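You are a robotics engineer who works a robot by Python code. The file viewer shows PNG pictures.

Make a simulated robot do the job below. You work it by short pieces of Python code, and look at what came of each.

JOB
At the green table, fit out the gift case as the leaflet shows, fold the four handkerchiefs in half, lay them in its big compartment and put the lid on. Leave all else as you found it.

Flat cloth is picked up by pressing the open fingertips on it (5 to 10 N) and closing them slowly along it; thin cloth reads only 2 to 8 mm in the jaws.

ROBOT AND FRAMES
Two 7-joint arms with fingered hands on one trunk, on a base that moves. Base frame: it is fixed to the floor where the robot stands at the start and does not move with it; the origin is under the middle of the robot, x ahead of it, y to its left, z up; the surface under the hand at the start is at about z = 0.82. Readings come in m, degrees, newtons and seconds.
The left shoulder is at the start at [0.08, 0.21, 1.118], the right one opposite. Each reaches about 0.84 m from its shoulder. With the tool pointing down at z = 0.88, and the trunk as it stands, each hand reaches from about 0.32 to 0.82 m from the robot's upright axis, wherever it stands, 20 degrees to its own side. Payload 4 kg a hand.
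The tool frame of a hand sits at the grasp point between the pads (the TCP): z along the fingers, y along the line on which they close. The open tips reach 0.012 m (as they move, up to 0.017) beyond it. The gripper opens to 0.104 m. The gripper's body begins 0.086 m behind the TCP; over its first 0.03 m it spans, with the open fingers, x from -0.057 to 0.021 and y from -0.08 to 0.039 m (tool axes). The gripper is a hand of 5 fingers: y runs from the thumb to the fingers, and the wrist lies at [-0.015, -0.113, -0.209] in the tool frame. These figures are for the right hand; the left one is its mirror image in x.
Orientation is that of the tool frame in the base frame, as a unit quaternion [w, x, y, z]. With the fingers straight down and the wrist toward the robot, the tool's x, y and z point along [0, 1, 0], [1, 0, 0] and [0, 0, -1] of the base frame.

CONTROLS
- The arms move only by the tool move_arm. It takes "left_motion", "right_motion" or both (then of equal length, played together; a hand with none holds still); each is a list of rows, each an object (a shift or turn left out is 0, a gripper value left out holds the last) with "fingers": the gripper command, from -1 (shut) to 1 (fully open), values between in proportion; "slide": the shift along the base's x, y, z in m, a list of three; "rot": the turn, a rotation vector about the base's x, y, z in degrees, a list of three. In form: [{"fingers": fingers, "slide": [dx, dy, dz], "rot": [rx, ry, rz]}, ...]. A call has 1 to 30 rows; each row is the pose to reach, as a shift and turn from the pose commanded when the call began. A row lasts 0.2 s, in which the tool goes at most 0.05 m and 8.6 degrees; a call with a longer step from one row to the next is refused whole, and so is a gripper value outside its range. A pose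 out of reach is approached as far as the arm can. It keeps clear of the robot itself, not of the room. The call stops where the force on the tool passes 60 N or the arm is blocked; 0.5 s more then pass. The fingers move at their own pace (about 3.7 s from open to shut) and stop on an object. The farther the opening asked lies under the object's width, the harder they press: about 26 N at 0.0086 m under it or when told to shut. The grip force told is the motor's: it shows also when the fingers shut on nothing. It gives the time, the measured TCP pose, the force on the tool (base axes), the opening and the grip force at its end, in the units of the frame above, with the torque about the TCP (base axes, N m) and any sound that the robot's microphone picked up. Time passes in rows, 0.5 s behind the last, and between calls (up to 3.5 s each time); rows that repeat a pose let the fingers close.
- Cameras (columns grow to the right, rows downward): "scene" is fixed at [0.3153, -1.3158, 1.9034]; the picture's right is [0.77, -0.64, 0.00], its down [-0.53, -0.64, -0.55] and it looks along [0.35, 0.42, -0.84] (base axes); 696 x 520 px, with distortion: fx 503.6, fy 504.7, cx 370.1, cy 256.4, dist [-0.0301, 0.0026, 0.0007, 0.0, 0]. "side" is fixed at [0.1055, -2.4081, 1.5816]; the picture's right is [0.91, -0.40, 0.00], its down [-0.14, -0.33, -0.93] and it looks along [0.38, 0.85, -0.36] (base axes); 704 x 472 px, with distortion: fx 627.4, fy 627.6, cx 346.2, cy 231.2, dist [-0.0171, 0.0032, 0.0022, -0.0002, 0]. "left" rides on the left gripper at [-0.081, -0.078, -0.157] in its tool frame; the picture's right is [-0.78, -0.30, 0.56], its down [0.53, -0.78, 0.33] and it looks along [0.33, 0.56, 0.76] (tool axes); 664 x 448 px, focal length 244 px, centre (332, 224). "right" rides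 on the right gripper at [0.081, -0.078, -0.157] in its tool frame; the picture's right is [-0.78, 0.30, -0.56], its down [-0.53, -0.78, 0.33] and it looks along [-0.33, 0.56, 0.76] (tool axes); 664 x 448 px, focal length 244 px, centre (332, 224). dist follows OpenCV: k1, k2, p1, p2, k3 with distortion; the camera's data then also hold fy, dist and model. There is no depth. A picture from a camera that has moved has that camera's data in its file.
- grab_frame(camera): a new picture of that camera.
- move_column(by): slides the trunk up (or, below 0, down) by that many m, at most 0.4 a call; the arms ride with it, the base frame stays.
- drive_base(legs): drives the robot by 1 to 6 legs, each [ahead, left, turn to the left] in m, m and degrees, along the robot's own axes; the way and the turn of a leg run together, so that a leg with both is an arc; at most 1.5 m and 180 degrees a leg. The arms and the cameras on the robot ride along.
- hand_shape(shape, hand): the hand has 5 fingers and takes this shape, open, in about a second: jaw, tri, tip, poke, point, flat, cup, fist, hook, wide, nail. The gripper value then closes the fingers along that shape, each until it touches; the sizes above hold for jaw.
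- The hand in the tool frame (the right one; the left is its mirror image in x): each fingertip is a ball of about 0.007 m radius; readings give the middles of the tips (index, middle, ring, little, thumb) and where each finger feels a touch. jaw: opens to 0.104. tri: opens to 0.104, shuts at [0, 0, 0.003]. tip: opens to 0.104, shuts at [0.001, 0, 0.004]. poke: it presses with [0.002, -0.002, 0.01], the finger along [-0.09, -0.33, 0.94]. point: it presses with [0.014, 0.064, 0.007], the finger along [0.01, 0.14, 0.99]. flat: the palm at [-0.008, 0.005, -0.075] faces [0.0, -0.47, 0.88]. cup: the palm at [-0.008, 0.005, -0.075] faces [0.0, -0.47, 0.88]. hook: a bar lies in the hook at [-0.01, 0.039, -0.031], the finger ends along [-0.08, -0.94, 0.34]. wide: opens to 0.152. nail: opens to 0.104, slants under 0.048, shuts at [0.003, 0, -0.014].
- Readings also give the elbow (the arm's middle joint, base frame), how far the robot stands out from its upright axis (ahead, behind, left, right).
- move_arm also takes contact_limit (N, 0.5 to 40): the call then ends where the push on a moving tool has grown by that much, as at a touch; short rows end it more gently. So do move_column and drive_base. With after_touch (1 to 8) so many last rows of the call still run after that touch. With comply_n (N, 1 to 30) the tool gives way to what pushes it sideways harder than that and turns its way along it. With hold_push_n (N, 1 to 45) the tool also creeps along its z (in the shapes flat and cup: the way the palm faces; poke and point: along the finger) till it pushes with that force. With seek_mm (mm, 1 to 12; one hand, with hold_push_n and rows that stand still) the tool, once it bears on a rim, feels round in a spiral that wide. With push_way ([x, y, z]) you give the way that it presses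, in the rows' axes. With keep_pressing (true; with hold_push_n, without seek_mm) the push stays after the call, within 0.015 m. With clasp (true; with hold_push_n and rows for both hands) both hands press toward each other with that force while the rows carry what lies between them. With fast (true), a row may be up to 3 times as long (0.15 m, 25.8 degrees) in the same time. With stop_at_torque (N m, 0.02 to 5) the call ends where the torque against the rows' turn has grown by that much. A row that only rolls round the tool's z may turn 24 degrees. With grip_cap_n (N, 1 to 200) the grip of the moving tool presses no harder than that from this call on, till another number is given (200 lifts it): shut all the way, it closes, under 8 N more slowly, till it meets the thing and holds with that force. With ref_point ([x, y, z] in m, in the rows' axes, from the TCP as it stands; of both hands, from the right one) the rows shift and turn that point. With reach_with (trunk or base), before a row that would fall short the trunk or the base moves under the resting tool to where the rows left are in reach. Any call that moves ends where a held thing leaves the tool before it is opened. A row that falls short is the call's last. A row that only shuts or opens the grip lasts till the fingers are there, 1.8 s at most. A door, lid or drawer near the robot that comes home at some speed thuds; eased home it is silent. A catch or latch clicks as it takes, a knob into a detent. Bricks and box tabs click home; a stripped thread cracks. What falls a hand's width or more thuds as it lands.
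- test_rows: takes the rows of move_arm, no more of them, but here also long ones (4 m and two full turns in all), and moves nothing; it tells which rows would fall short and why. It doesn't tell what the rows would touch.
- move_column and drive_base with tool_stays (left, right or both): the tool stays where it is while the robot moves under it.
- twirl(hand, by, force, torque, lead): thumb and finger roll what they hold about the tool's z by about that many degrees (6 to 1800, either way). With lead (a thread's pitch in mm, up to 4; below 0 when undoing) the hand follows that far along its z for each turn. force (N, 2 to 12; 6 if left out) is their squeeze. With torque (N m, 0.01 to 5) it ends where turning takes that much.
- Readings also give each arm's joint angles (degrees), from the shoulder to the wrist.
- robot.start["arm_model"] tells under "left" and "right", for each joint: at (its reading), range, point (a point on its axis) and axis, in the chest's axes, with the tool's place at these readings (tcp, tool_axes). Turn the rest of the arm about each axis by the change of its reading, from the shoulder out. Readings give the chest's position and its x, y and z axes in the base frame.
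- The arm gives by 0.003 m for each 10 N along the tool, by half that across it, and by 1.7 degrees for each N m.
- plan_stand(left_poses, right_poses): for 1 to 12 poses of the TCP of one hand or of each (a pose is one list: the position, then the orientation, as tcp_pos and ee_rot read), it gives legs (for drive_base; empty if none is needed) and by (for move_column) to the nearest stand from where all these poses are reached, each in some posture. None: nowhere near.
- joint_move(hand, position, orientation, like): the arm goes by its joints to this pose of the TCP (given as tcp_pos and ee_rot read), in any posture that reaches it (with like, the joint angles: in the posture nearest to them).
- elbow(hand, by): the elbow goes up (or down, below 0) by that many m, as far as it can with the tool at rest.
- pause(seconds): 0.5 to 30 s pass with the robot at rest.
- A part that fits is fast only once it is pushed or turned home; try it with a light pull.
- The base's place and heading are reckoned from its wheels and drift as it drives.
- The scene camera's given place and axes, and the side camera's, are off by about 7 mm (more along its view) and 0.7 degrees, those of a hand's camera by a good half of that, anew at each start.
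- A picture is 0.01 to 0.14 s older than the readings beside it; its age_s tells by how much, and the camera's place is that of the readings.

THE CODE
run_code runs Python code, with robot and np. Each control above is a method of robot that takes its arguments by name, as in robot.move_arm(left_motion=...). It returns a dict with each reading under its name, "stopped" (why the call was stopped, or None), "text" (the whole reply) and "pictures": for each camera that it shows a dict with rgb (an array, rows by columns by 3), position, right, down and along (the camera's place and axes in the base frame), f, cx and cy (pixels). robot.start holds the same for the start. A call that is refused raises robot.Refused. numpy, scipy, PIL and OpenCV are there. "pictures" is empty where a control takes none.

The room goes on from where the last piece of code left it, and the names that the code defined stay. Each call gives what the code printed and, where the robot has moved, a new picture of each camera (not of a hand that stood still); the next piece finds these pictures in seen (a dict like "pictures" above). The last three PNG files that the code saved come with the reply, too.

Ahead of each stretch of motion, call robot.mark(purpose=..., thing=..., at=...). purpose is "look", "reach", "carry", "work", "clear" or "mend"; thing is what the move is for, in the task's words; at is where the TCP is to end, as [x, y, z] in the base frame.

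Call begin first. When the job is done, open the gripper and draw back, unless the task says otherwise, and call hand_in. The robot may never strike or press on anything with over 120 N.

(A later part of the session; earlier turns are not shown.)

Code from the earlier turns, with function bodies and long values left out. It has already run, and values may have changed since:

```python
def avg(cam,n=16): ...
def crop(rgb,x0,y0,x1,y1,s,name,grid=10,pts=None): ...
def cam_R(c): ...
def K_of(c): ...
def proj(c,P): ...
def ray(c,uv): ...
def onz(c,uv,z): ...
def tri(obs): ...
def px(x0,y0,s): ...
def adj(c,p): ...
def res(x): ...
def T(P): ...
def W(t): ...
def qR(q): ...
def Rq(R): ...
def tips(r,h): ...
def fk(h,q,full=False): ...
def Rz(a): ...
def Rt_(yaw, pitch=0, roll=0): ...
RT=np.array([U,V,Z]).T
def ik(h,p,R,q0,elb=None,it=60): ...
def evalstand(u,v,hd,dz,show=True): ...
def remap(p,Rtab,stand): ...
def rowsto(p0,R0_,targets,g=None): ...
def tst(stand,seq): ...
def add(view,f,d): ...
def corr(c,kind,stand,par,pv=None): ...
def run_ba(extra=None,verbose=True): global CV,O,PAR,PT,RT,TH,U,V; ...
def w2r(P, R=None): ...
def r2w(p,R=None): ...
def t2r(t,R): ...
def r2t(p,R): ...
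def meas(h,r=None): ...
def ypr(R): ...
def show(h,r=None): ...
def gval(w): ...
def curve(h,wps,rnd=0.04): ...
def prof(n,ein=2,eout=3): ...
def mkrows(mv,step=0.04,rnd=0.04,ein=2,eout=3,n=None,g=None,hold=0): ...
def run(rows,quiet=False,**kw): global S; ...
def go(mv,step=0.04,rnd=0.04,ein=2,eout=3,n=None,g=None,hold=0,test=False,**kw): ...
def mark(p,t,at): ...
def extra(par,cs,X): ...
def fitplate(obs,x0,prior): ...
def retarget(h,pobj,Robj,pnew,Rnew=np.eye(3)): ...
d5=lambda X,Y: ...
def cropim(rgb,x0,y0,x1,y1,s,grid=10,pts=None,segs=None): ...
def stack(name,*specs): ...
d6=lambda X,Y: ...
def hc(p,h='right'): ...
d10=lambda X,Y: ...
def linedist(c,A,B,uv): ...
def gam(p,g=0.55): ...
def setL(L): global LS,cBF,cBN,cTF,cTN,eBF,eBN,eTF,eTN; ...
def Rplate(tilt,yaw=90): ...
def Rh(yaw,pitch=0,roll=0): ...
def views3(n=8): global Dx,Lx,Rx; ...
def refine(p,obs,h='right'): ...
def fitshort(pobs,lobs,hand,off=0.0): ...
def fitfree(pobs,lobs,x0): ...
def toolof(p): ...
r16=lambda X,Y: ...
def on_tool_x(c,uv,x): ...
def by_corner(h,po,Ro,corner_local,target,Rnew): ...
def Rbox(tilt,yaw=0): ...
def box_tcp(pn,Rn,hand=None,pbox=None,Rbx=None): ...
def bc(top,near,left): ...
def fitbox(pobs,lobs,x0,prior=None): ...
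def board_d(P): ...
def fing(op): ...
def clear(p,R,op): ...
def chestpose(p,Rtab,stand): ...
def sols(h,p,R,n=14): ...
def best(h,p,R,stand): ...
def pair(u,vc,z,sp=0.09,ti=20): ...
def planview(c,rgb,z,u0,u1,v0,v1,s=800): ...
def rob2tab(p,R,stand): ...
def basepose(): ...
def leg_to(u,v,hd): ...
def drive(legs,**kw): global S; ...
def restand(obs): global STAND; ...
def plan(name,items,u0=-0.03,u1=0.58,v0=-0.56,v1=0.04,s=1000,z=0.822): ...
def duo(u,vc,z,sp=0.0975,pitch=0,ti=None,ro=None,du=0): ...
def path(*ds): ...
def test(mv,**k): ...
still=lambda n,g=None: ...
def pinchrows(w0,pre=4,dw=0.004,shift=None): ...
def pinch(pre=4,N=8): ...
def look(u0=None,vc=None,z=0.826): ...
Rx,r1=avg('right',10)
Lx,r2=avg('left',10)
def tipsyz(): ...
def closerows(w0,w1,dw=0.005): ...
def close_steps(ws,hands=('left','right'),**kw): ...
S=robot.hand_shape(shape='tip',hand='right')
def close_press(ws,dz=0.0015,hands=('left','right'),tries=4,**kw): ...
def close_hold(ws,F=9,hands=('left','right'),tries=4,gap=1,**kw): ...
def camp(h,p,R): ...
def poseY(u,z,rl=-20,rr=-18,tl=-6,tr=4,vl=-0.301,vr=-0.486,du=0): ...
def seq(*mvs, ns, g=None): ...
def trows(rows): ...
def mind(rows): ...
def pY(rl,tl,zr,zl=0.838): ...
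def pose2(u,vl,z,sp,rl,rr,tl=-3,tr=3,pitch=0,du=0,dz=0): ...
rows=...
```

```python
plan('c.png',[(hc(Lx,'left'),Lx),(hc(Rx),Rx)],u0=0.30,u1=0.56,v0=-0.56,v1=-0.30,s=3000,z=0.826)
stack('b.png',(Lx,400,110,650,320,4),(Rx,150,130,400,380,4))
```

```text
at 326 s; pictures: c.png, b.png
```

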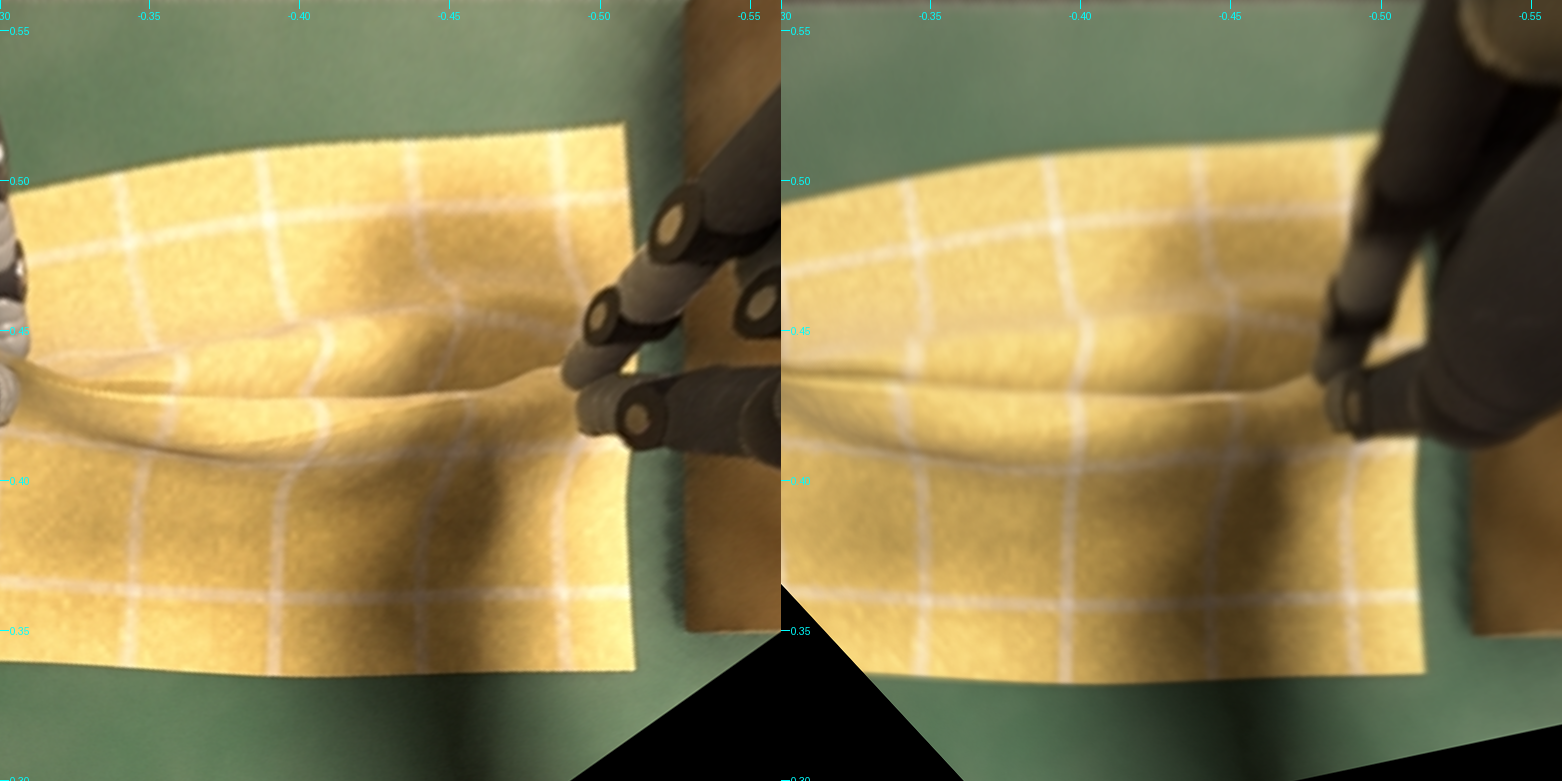

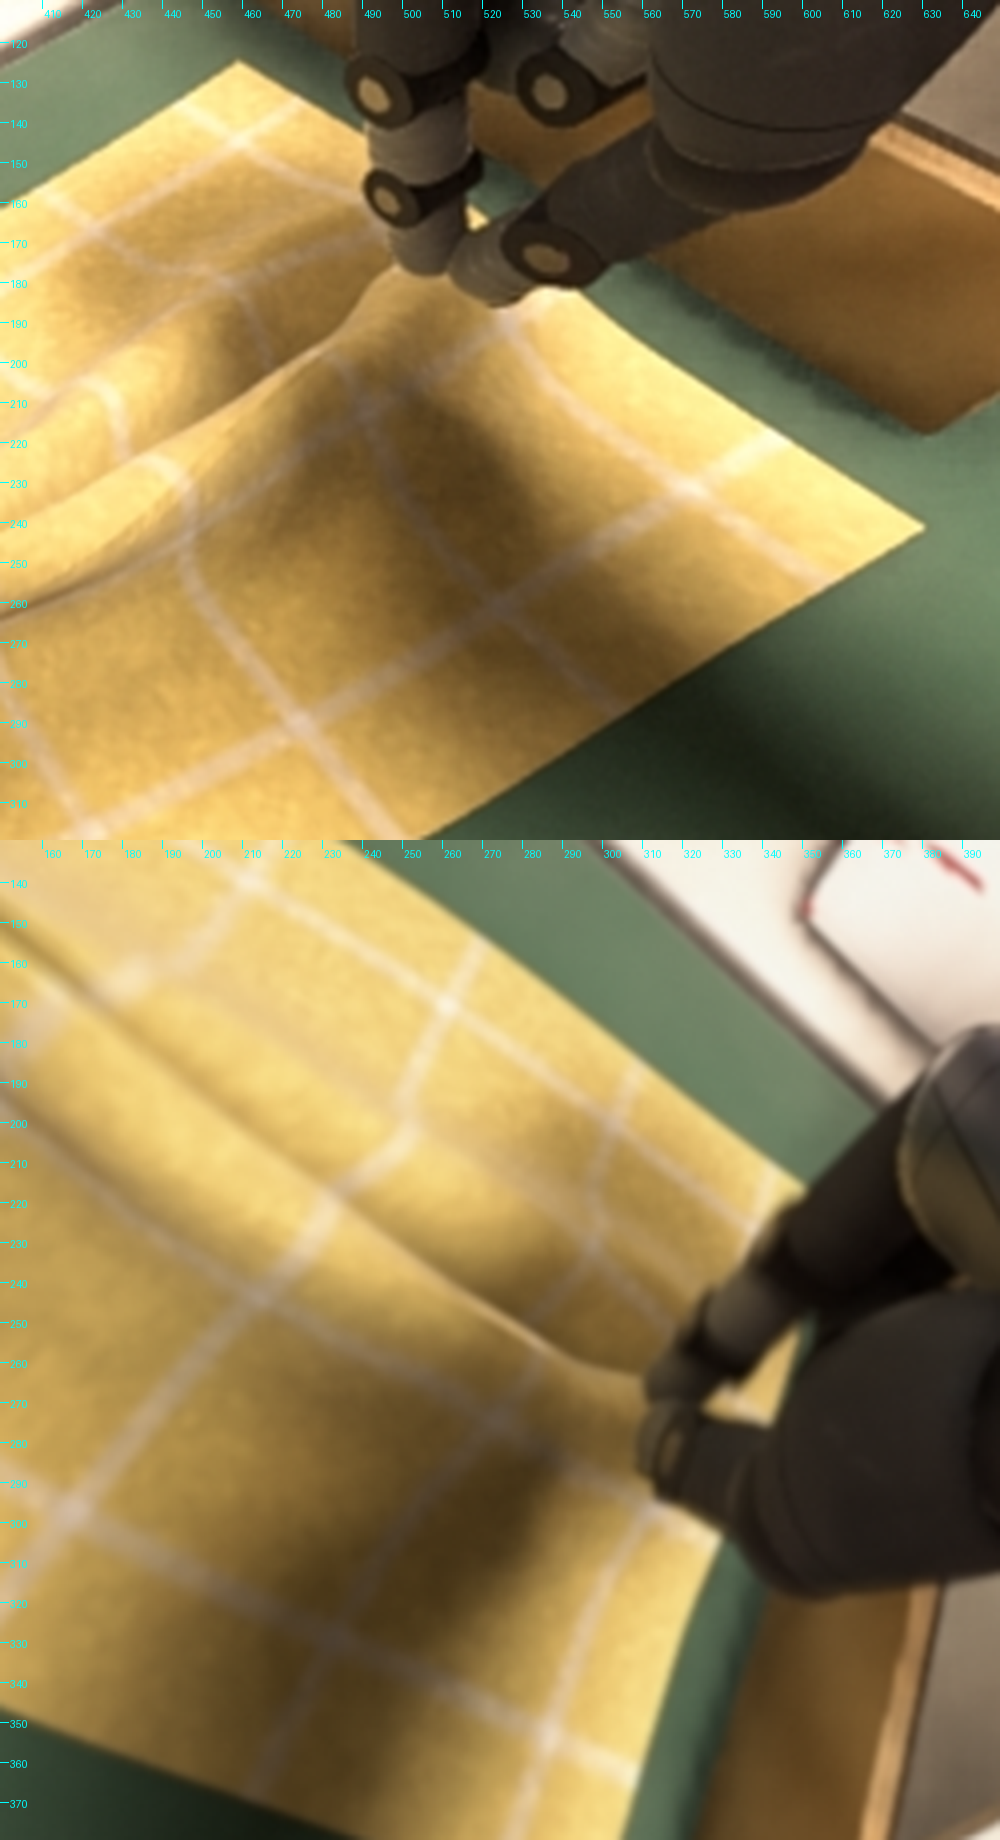

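```python
cl,cr=hc(Lx,'left'),hc(Rx)
for nm,a,b in [('.025,.175',(524,261),(233,329)),('.075,.175',(489.5,212),(273,275)),('apex,.175',(483.5,196),(284,256)),('.175,.175',(457,180),(297.5,232)),('.225,.175',(423,167),(302,200)),('.075,.225',(527,187),(311,297)),('.025,.225',(572,231),(287,354)),('.225,.225',(459,145),(338,228)),('.075,.125',(446,243),(214,244)),('apex,.125',(438,224),(233,218)),('.175,.125',(410,207),(252,200))]:
    P,e=tri([(cl,a),(cr,b)]); print(nm,T(P),e)
```

```text
.025,.175 [ 0.3617 -0.4458  0.815 ] [array([0.9, 1. ]), array([ 0.9, -1.3])]
.075,.175 [ 0.4087 -0.4495  0.8276] [array([0.8, 1.5]), array([ 1.3, -1.4])]
apex,.175 [ 0.4173 -0.443   0.8493] [array([0.3, 0.9]), array([ 0.8, -0.7])]
.175,.175 [ 0.4525 -0.4491  0.8319] [array([0.2, 0.6]), array([ 0.6, -0.5])]
.225,.175 [ 0.4938 -0.4408  0.8207] [array([0.1, 0.6]), array([ 0.6, -0.4])]
.075,.225 [ 0.4085 -0.4866  0.8351] [array([1.3, 2.3]), array([ 1.8, -2.1])]
.025,.225 [ 0.3631 -0.4956  0.816 ] [array([0.9, 0.9]), array([ 0.7, -1.2])]
.225,.225 [ 0.5017 -0.4966  0.8128] [array([0.1, 0.7]), array([ 0.6, -0.4])]
.075,.125 [ 0.4029 -0.3977  0.8313] [array([0.7, 1.4]), array([ 1.4, -1.4])]
apex,.125 [ 0.4164 -0.3958  0.8513] [array([-0.3, -0.9]), array([-0.9,  0.8])]
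.175,.125 [ 0.4612 -0.4014  0.8143] [array([0.1, 0.4]), array([ 0.4, -0.3])]
at 326 s; pictures: none, as the robot has not moved
```

```python
mark('mend','yellow handkerchief',(0.43,-0.468,0.832))
a={'right':(np.array([0.428,-0.468,0.870]),Rh(3,0.4,-3))}
b={'right':(np.array([0.4315,-0.467,0.868]),Rh(3,0.4,-3))}
c={'right':(np.array([0.4315,-0.467,0.840]),Rh(3,0.4,-3))}
rows=seq(a,b,c,ns=[2,2,3],g=gval(0.038))
run(rows)
rows={'right_motion':[{'slide':[0,0,-0.002]}]+[{'slide':[0,0,-0.004]}]*5}
r=run(rows,hold_push_n=9.5); tipsyz(); print(S['right_mean force'])
look(0.26,-0.40,0.825)
```

```text
right tcp [ 0.432  -0.4672  0.8393] yaw,aboutV,aboutU [ 3.08  0.54 -2.79] cmd [ 0.4315 -0.467   0.84  ] [ 3.   0.4 -3. ] F [-0.9 -1.5  3.1] M [0.28 0.3  0.33] w 0.0384 grip 0.0
t 327.4 rows 7 stopped: None ["right joints allow a turn about the tool's z of: [70.0, -50.0]"]
right tcp [ 0.431  -0.4672  0.8314] yaw,aboutV,aboutU [ 3.08  0.54 -2.79] cmd [ 0.431  -0.4672  0.8314] [ 3.08  0.54 -2.79] F [-0.3 -1.5  6.6] M [0.24 0.29 0.29] w 0.0343 grip 3.8
t 329.2 rows 6 stopped: None ['right_touch: [-, -, -, -, [0.0045, -0.0262, 0.0116]]', "right joints allow a turn about the tool's z of: [70.0, -50.0]"]
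L [[-0.0017, 0.006, 0.0018], [0.0091, -0.0016, -0.0582], [-0.0007, -0.0087, 0.0002]] R [[0.0004, 0.017, 0.0019], [-0.0081, -0.0044, -0.0502], [-0.0006, -0.023, 0.0017]]
[-1.0, -1.45, 5.74]
at 330 s; pictures: scene, right, side, a.png, c.png
```

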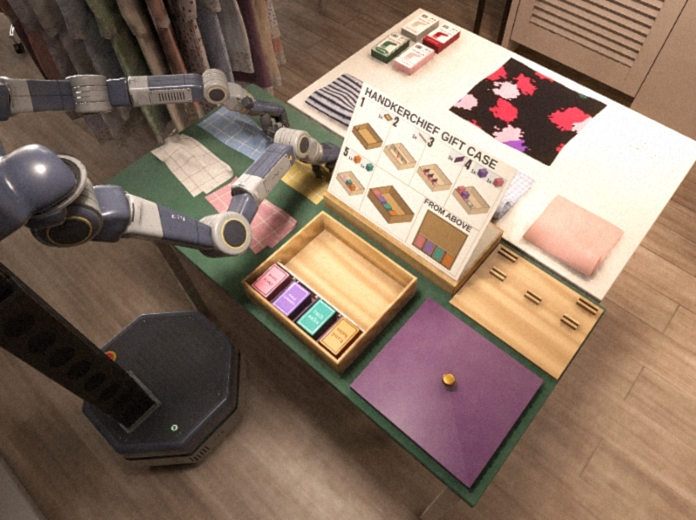

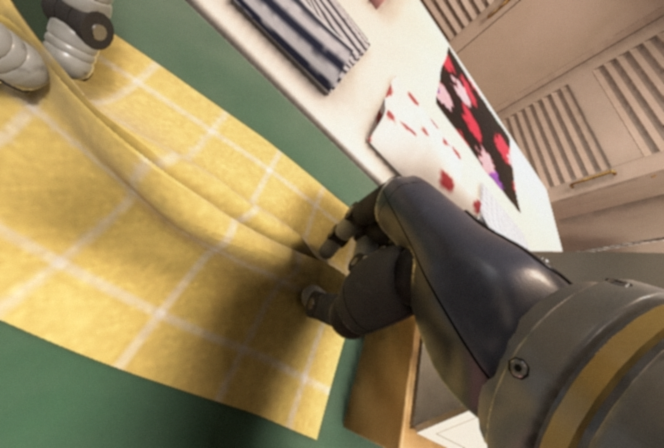

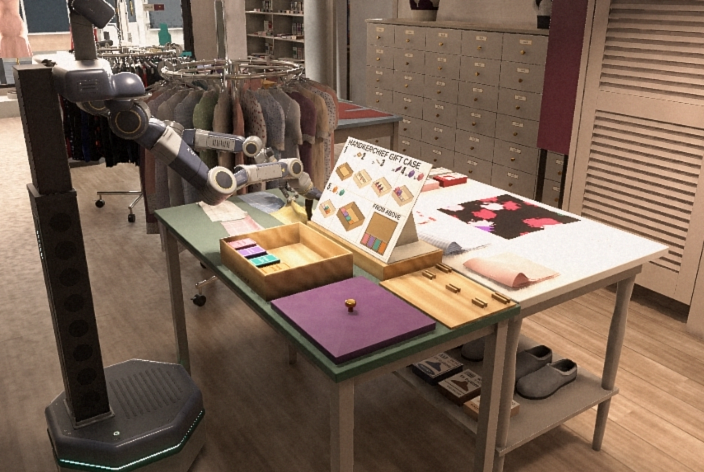

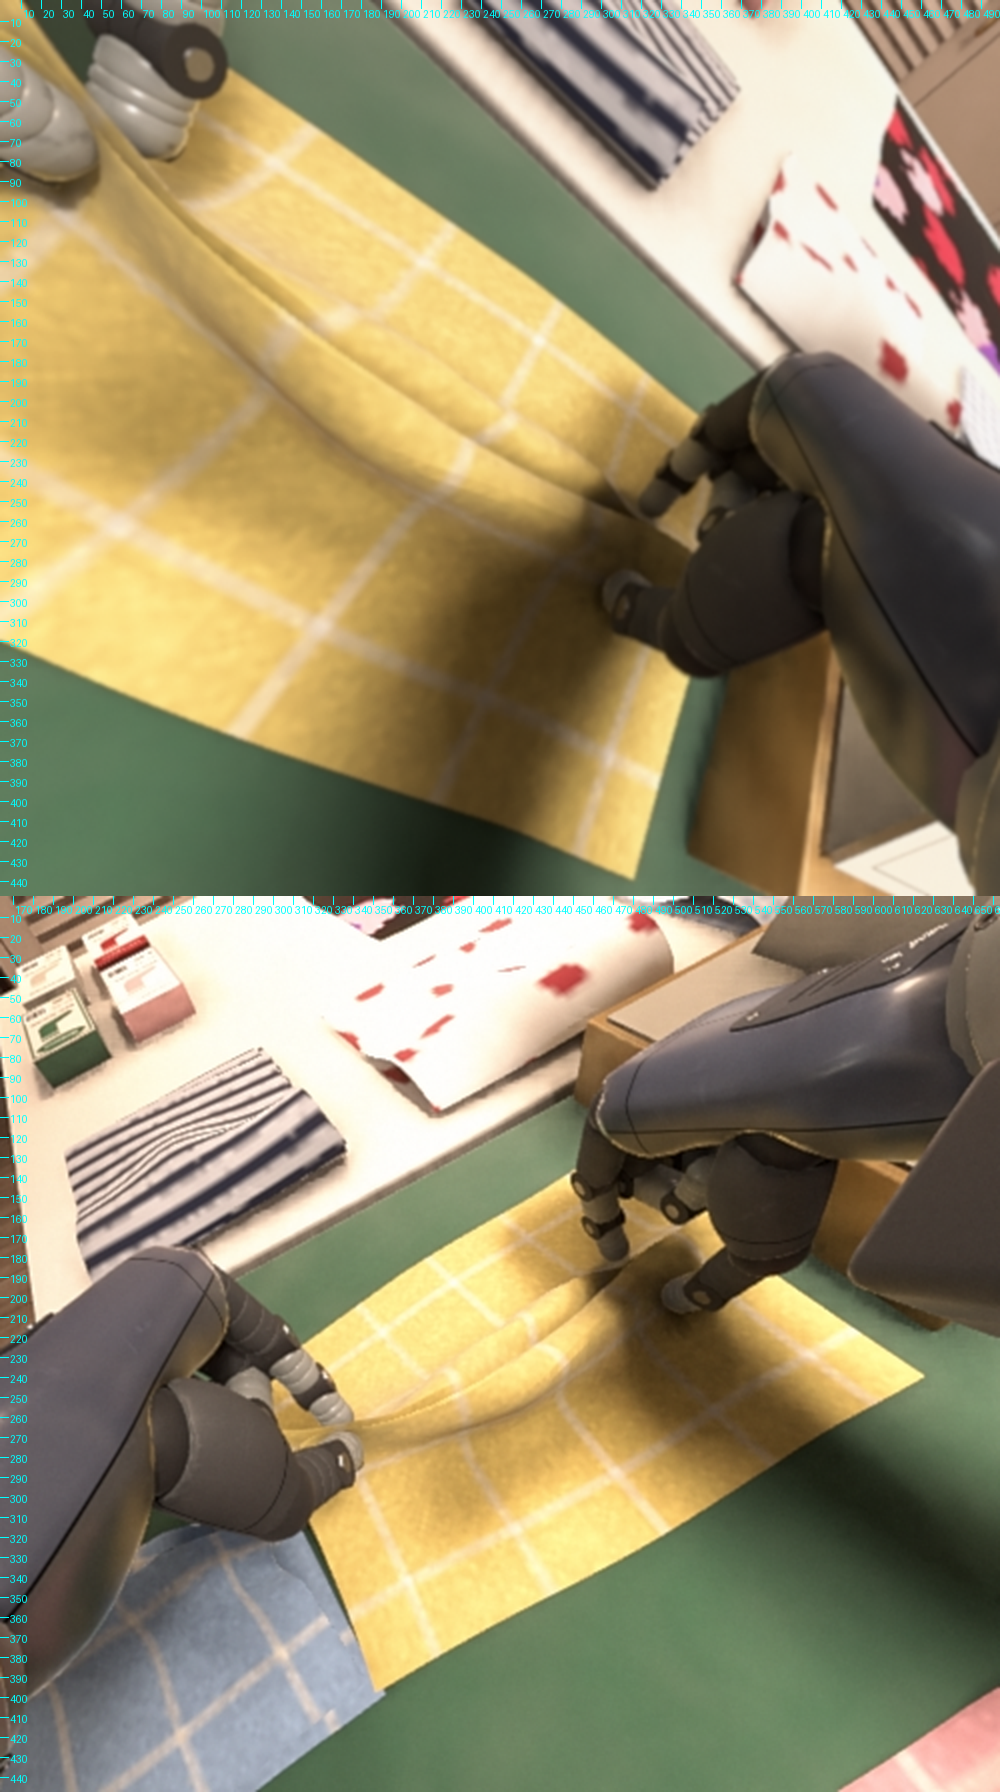

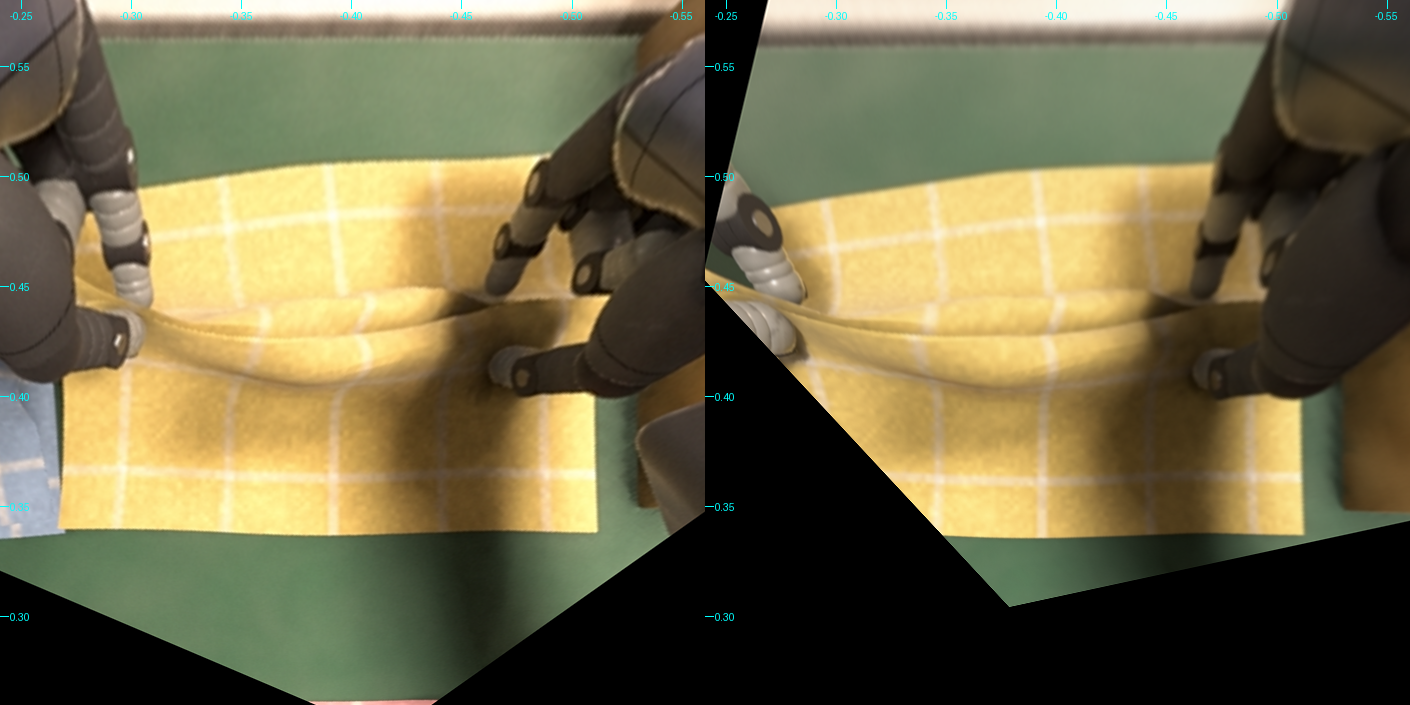

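```python
rows={'right_motion':[{'fingers':gval(w)} for w in(0.05,0.062,0.074,0.086,0.098,0.104)]}
r=run(rows,hold_push_n=9); tipsyz()
look(0.26,-0.40,0.824)
```

```text
right tcp [ 0.4344 -0.4666  0.8299] yaw,aboutV,aboutU [ 3.1  -0.35 -2.81] cmd [ 0.4344 -0.4666  0.8299] [ 3.1  -0.35 -2.81] F [3.1 1.  8.7] M [-0.03 -0.    0.12] w 0.0862 grip 0.0
t 338.3 rows 6 stopped: None ['right_touch: [[0.0011, 0.0523, 0.0107], -, -, -, -]', "right joints allow a turn about the tool's z of: [70.0, -50.0]"]
L [[-0.0017, 0.006, 0.0018], [0.0091, -0.0016, -0.0582], [-0.0007, -0.0087, 0.0002]] R [[0.0001, 0.0516, 0.0037], [-0.009, -0.0045, -0.047], [0.0015, -0.0555, 0.0007]]
at 347 s; pictures: scene, right, side, a.png, c.png
```

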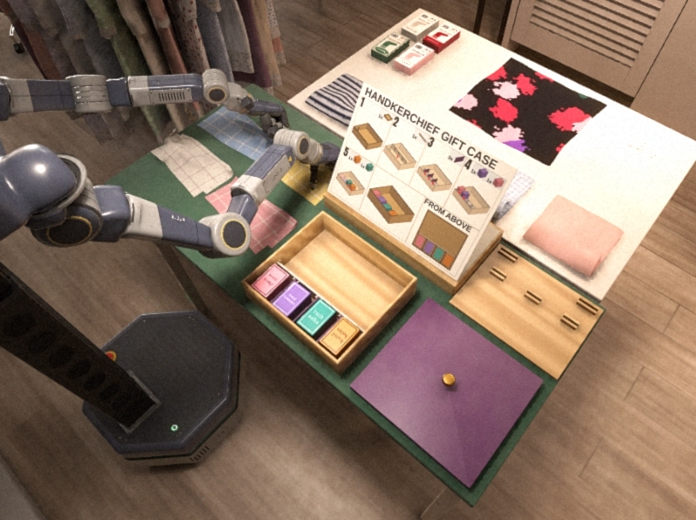

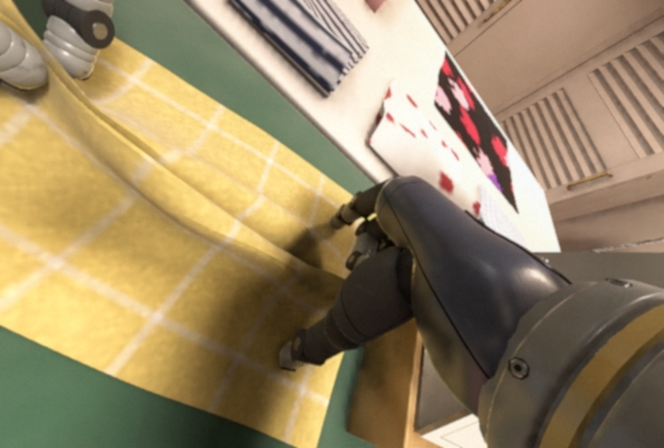

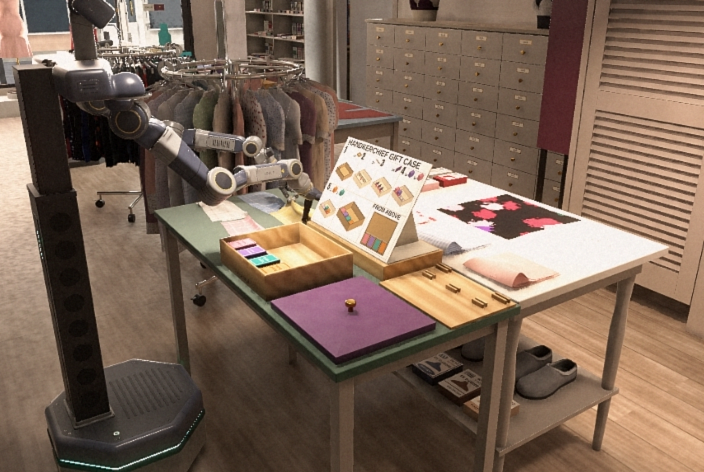

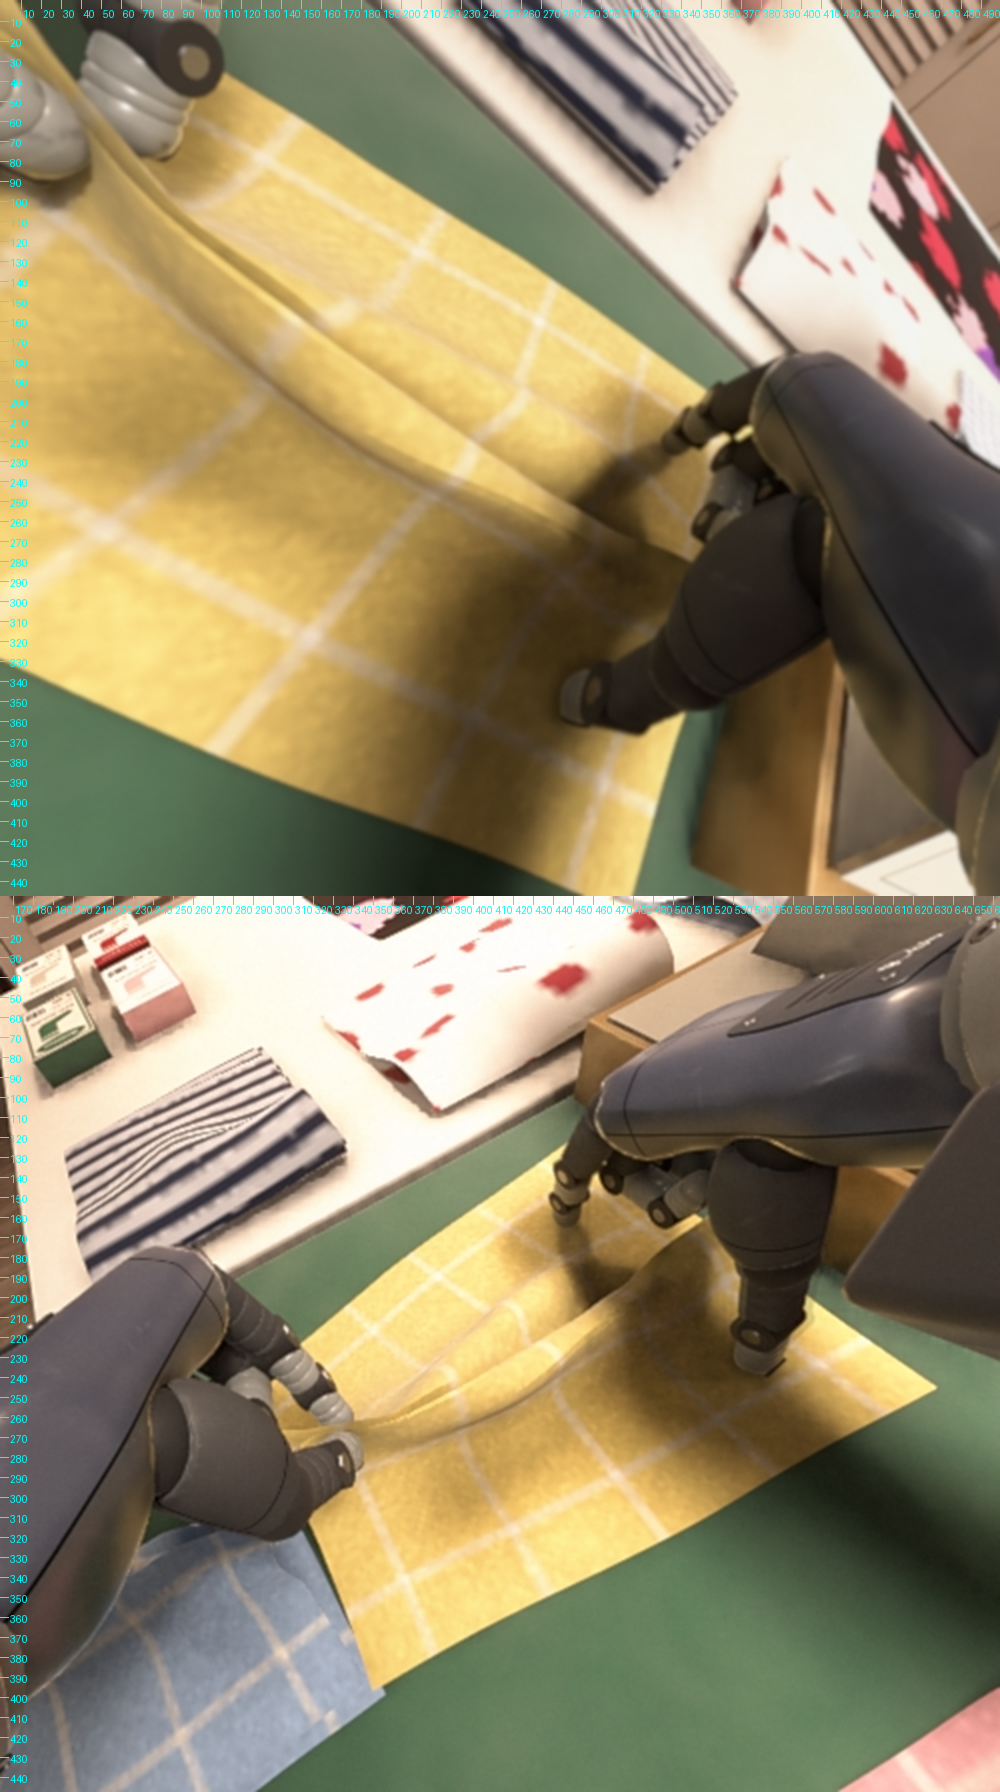

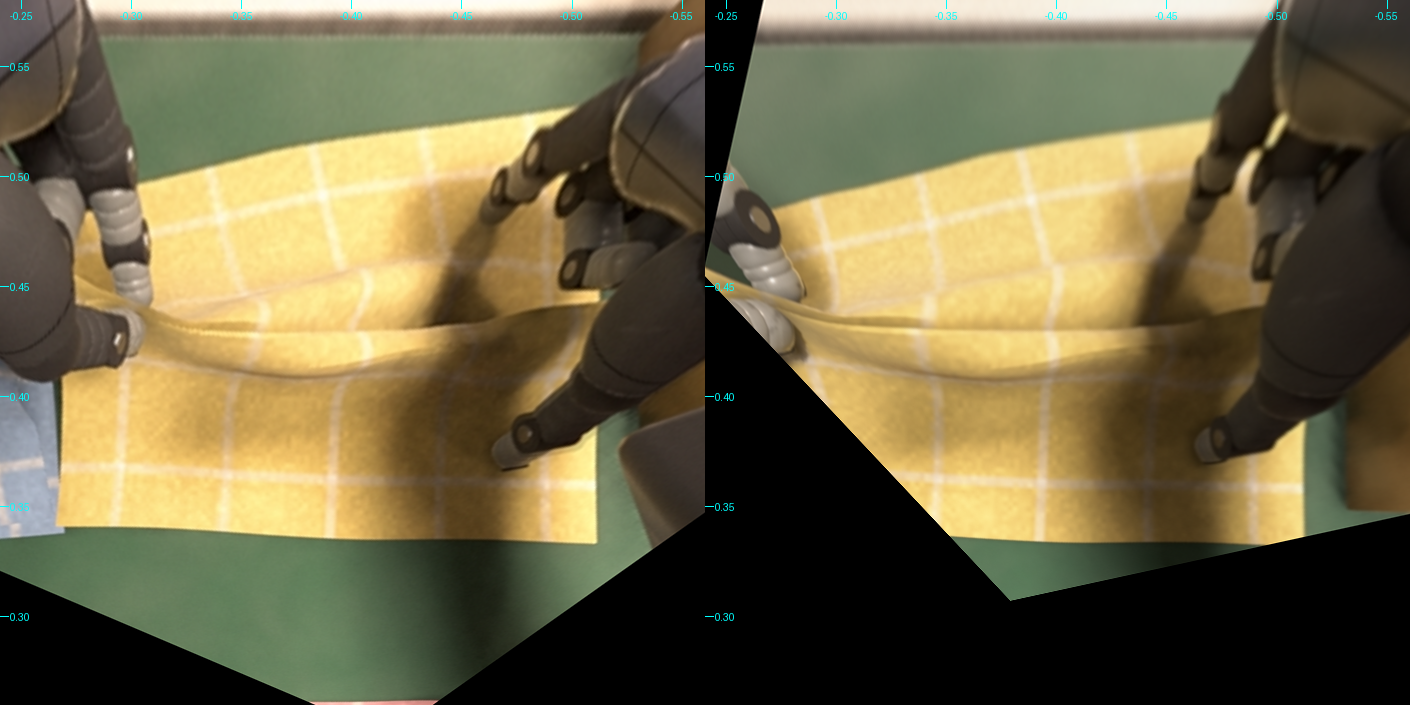

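```python
mark('mend','yellow handkerchief',(0.345,-0.462,0.832))
L=lambda u,z:(np.array([u,-0.303,z]),Rh(-8,0.3,-21))
Rr=lambda u,v,z,p=1.0:(np.array([u,v,z]),Rh(3,p,-3))
rows=seq({'left':L(0.421,0.868),'right':Rr(0.434,-0.467,0.862)},{'left':L(0.418,0.856),'right':Rr(0.392,-0.467,0.866)},{'left':L(0.415,0.842),'right':Rr(0.386,-0.467,0.8395)},ns=[2,4,3],g={'right':(1,gval(0.034)),'left':None})
print(mind(rows))
if trows(rows): run(rows)
look(0.26,-0.40,0.824)
```

```text
[0.085 0.077 0.075 0.074 0.074 0.076 0.078 0.079 0.08 ]
['every row is in reach']
left tcp [ 0.4147 -0.3034  0.842 ] yaw,aboutV,aboutU [ -7.92   0.38 -20.85] cmd [ 0.415 -0.303  0.842] [ -8.    0.3 -21. ] F [2.3 0.  3.1] M [0.1  0.66 0.22] w 0.0109 grip 13.7
right tcp [ 0.383  -0.4678  0.8352] yaw,aboutV,aboutU [ 3.05  1.47 -3.1 ] cmd [ 0.386  -0.467   0.8395] [ 3.  1. -3.] F [-1.8 -0.3  1.7] M [ 0.11 -0.13  0.31] w 0.0334 grip 0.0
t 350.9 rows 9 stopped: None ["left joints allow a turn about the tool's z of: [10.0, -50.0]", "right joints allow a turn about the tool's z of: [90.0, -70.0]"]
at 351 s; pictures: scene, right, left, side, a.png, c.png
```

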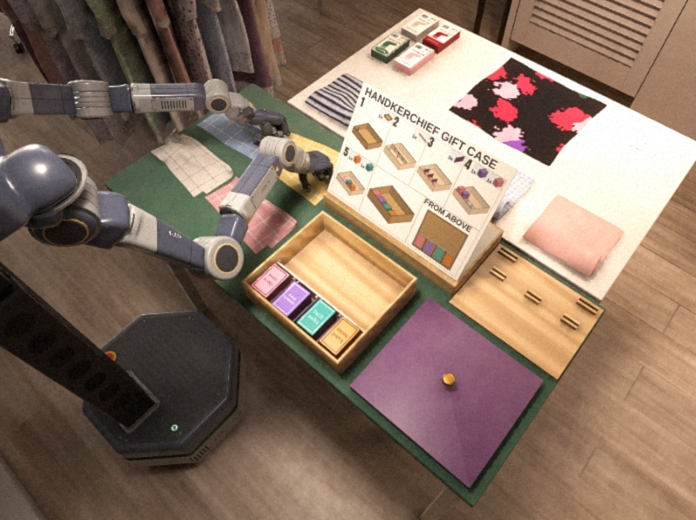

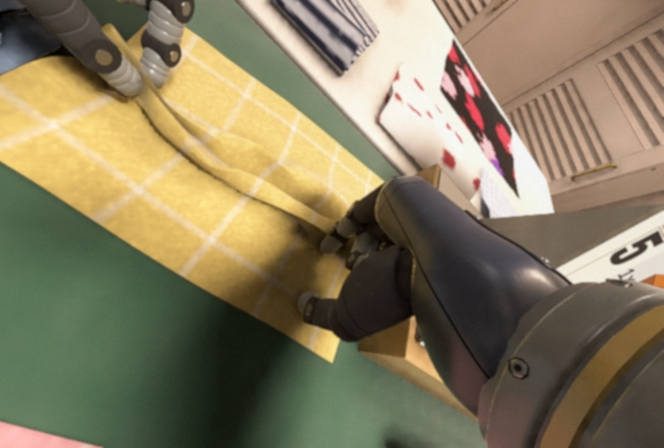

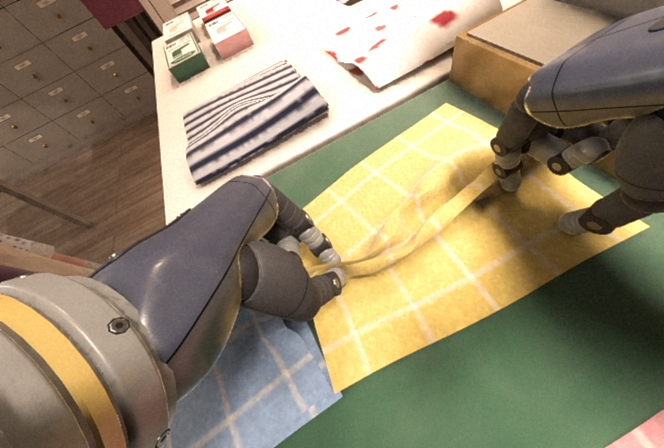

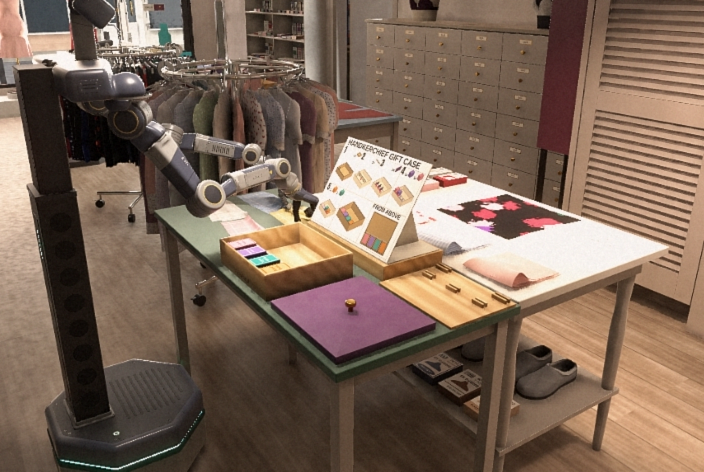

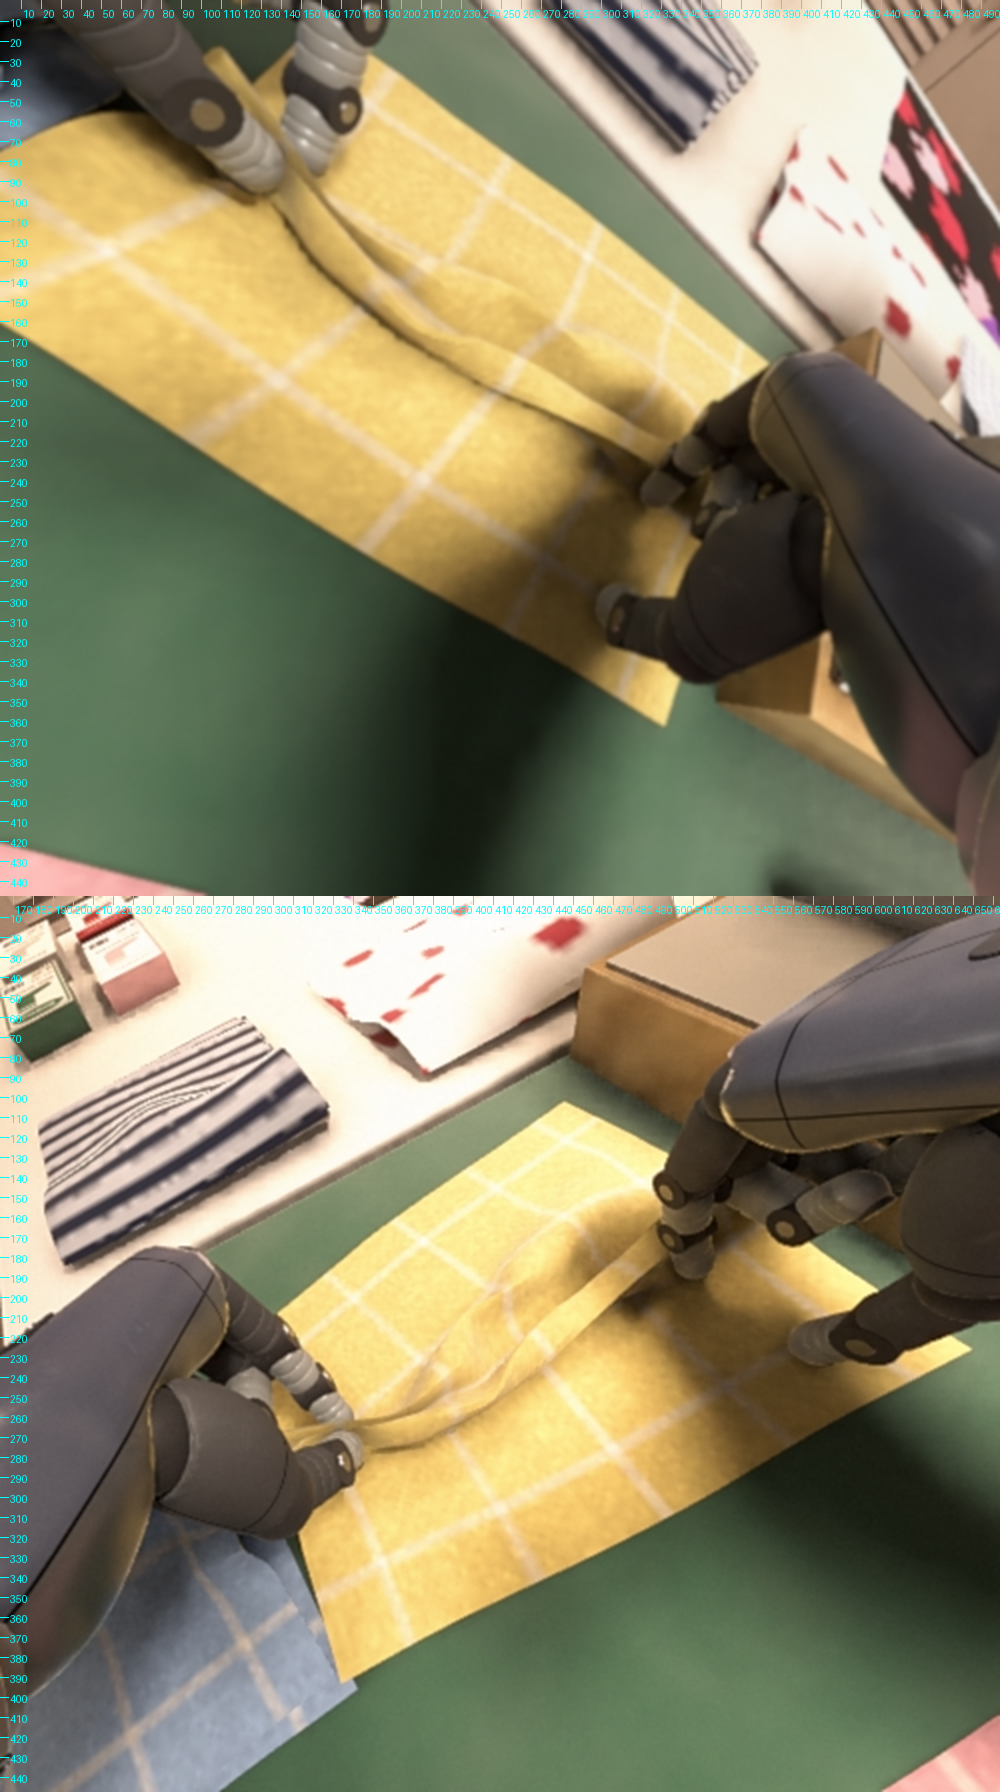

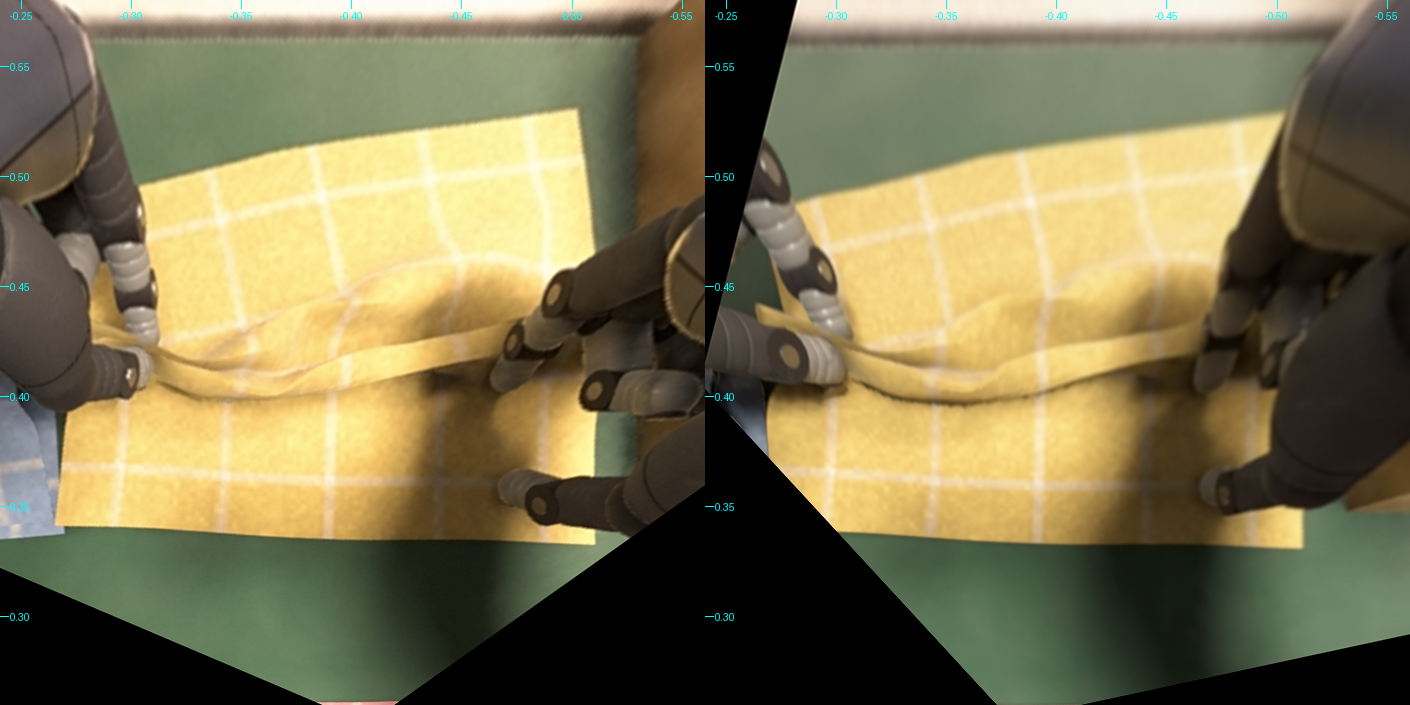

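```python
mark('mend','yellow handkerchief',(0.343,-0.463,0.832))
ds=[np.array([0,0,-0.001])]*3+[np.array([-0.042*k/6,0.004*k/6,-0.001]) for k in range(1,7)]
rows={'right_motion':[{'slide':list(map(float,RT@d))} for d in ds]}
r=run(rows,hold_push_n=8.5); tipsyz()
look(0.26,-0.40,0.824)
```

```text
right tcp [ 0.3434 -0.4647  0.8324] yaw,aboutV,aboutU [ 3.    0.58 -3.12] cmd [ 0.3434 -0.4647  0.8324] [ 3.    0.58 -3.12] F [ 3.4 -2.1  8.4] M [ 0.35 -0.14  0.2 ] w 0.0351 grip 0.0
t 353.2 rows 9 stopped: None ['right_touch: [[0.0027, 0.0257, 0.0119], -, -, -, -]', "right joints allow a turn about the tool's z of: [110.0, -100.0]"]
L [[-0.0028, 0.006, 0.0035], [0.0087, -0.0021, -0.0589], [0.0, -0.0086, 0.002]] R [[0.0006, 0.024, 0.0041], [-0.009, -0.0045, -0.047], [-0.0003, -0.0249, 0.0037]]
at 353 s; pictures: scene, right, left, side, a.png, c.png
```

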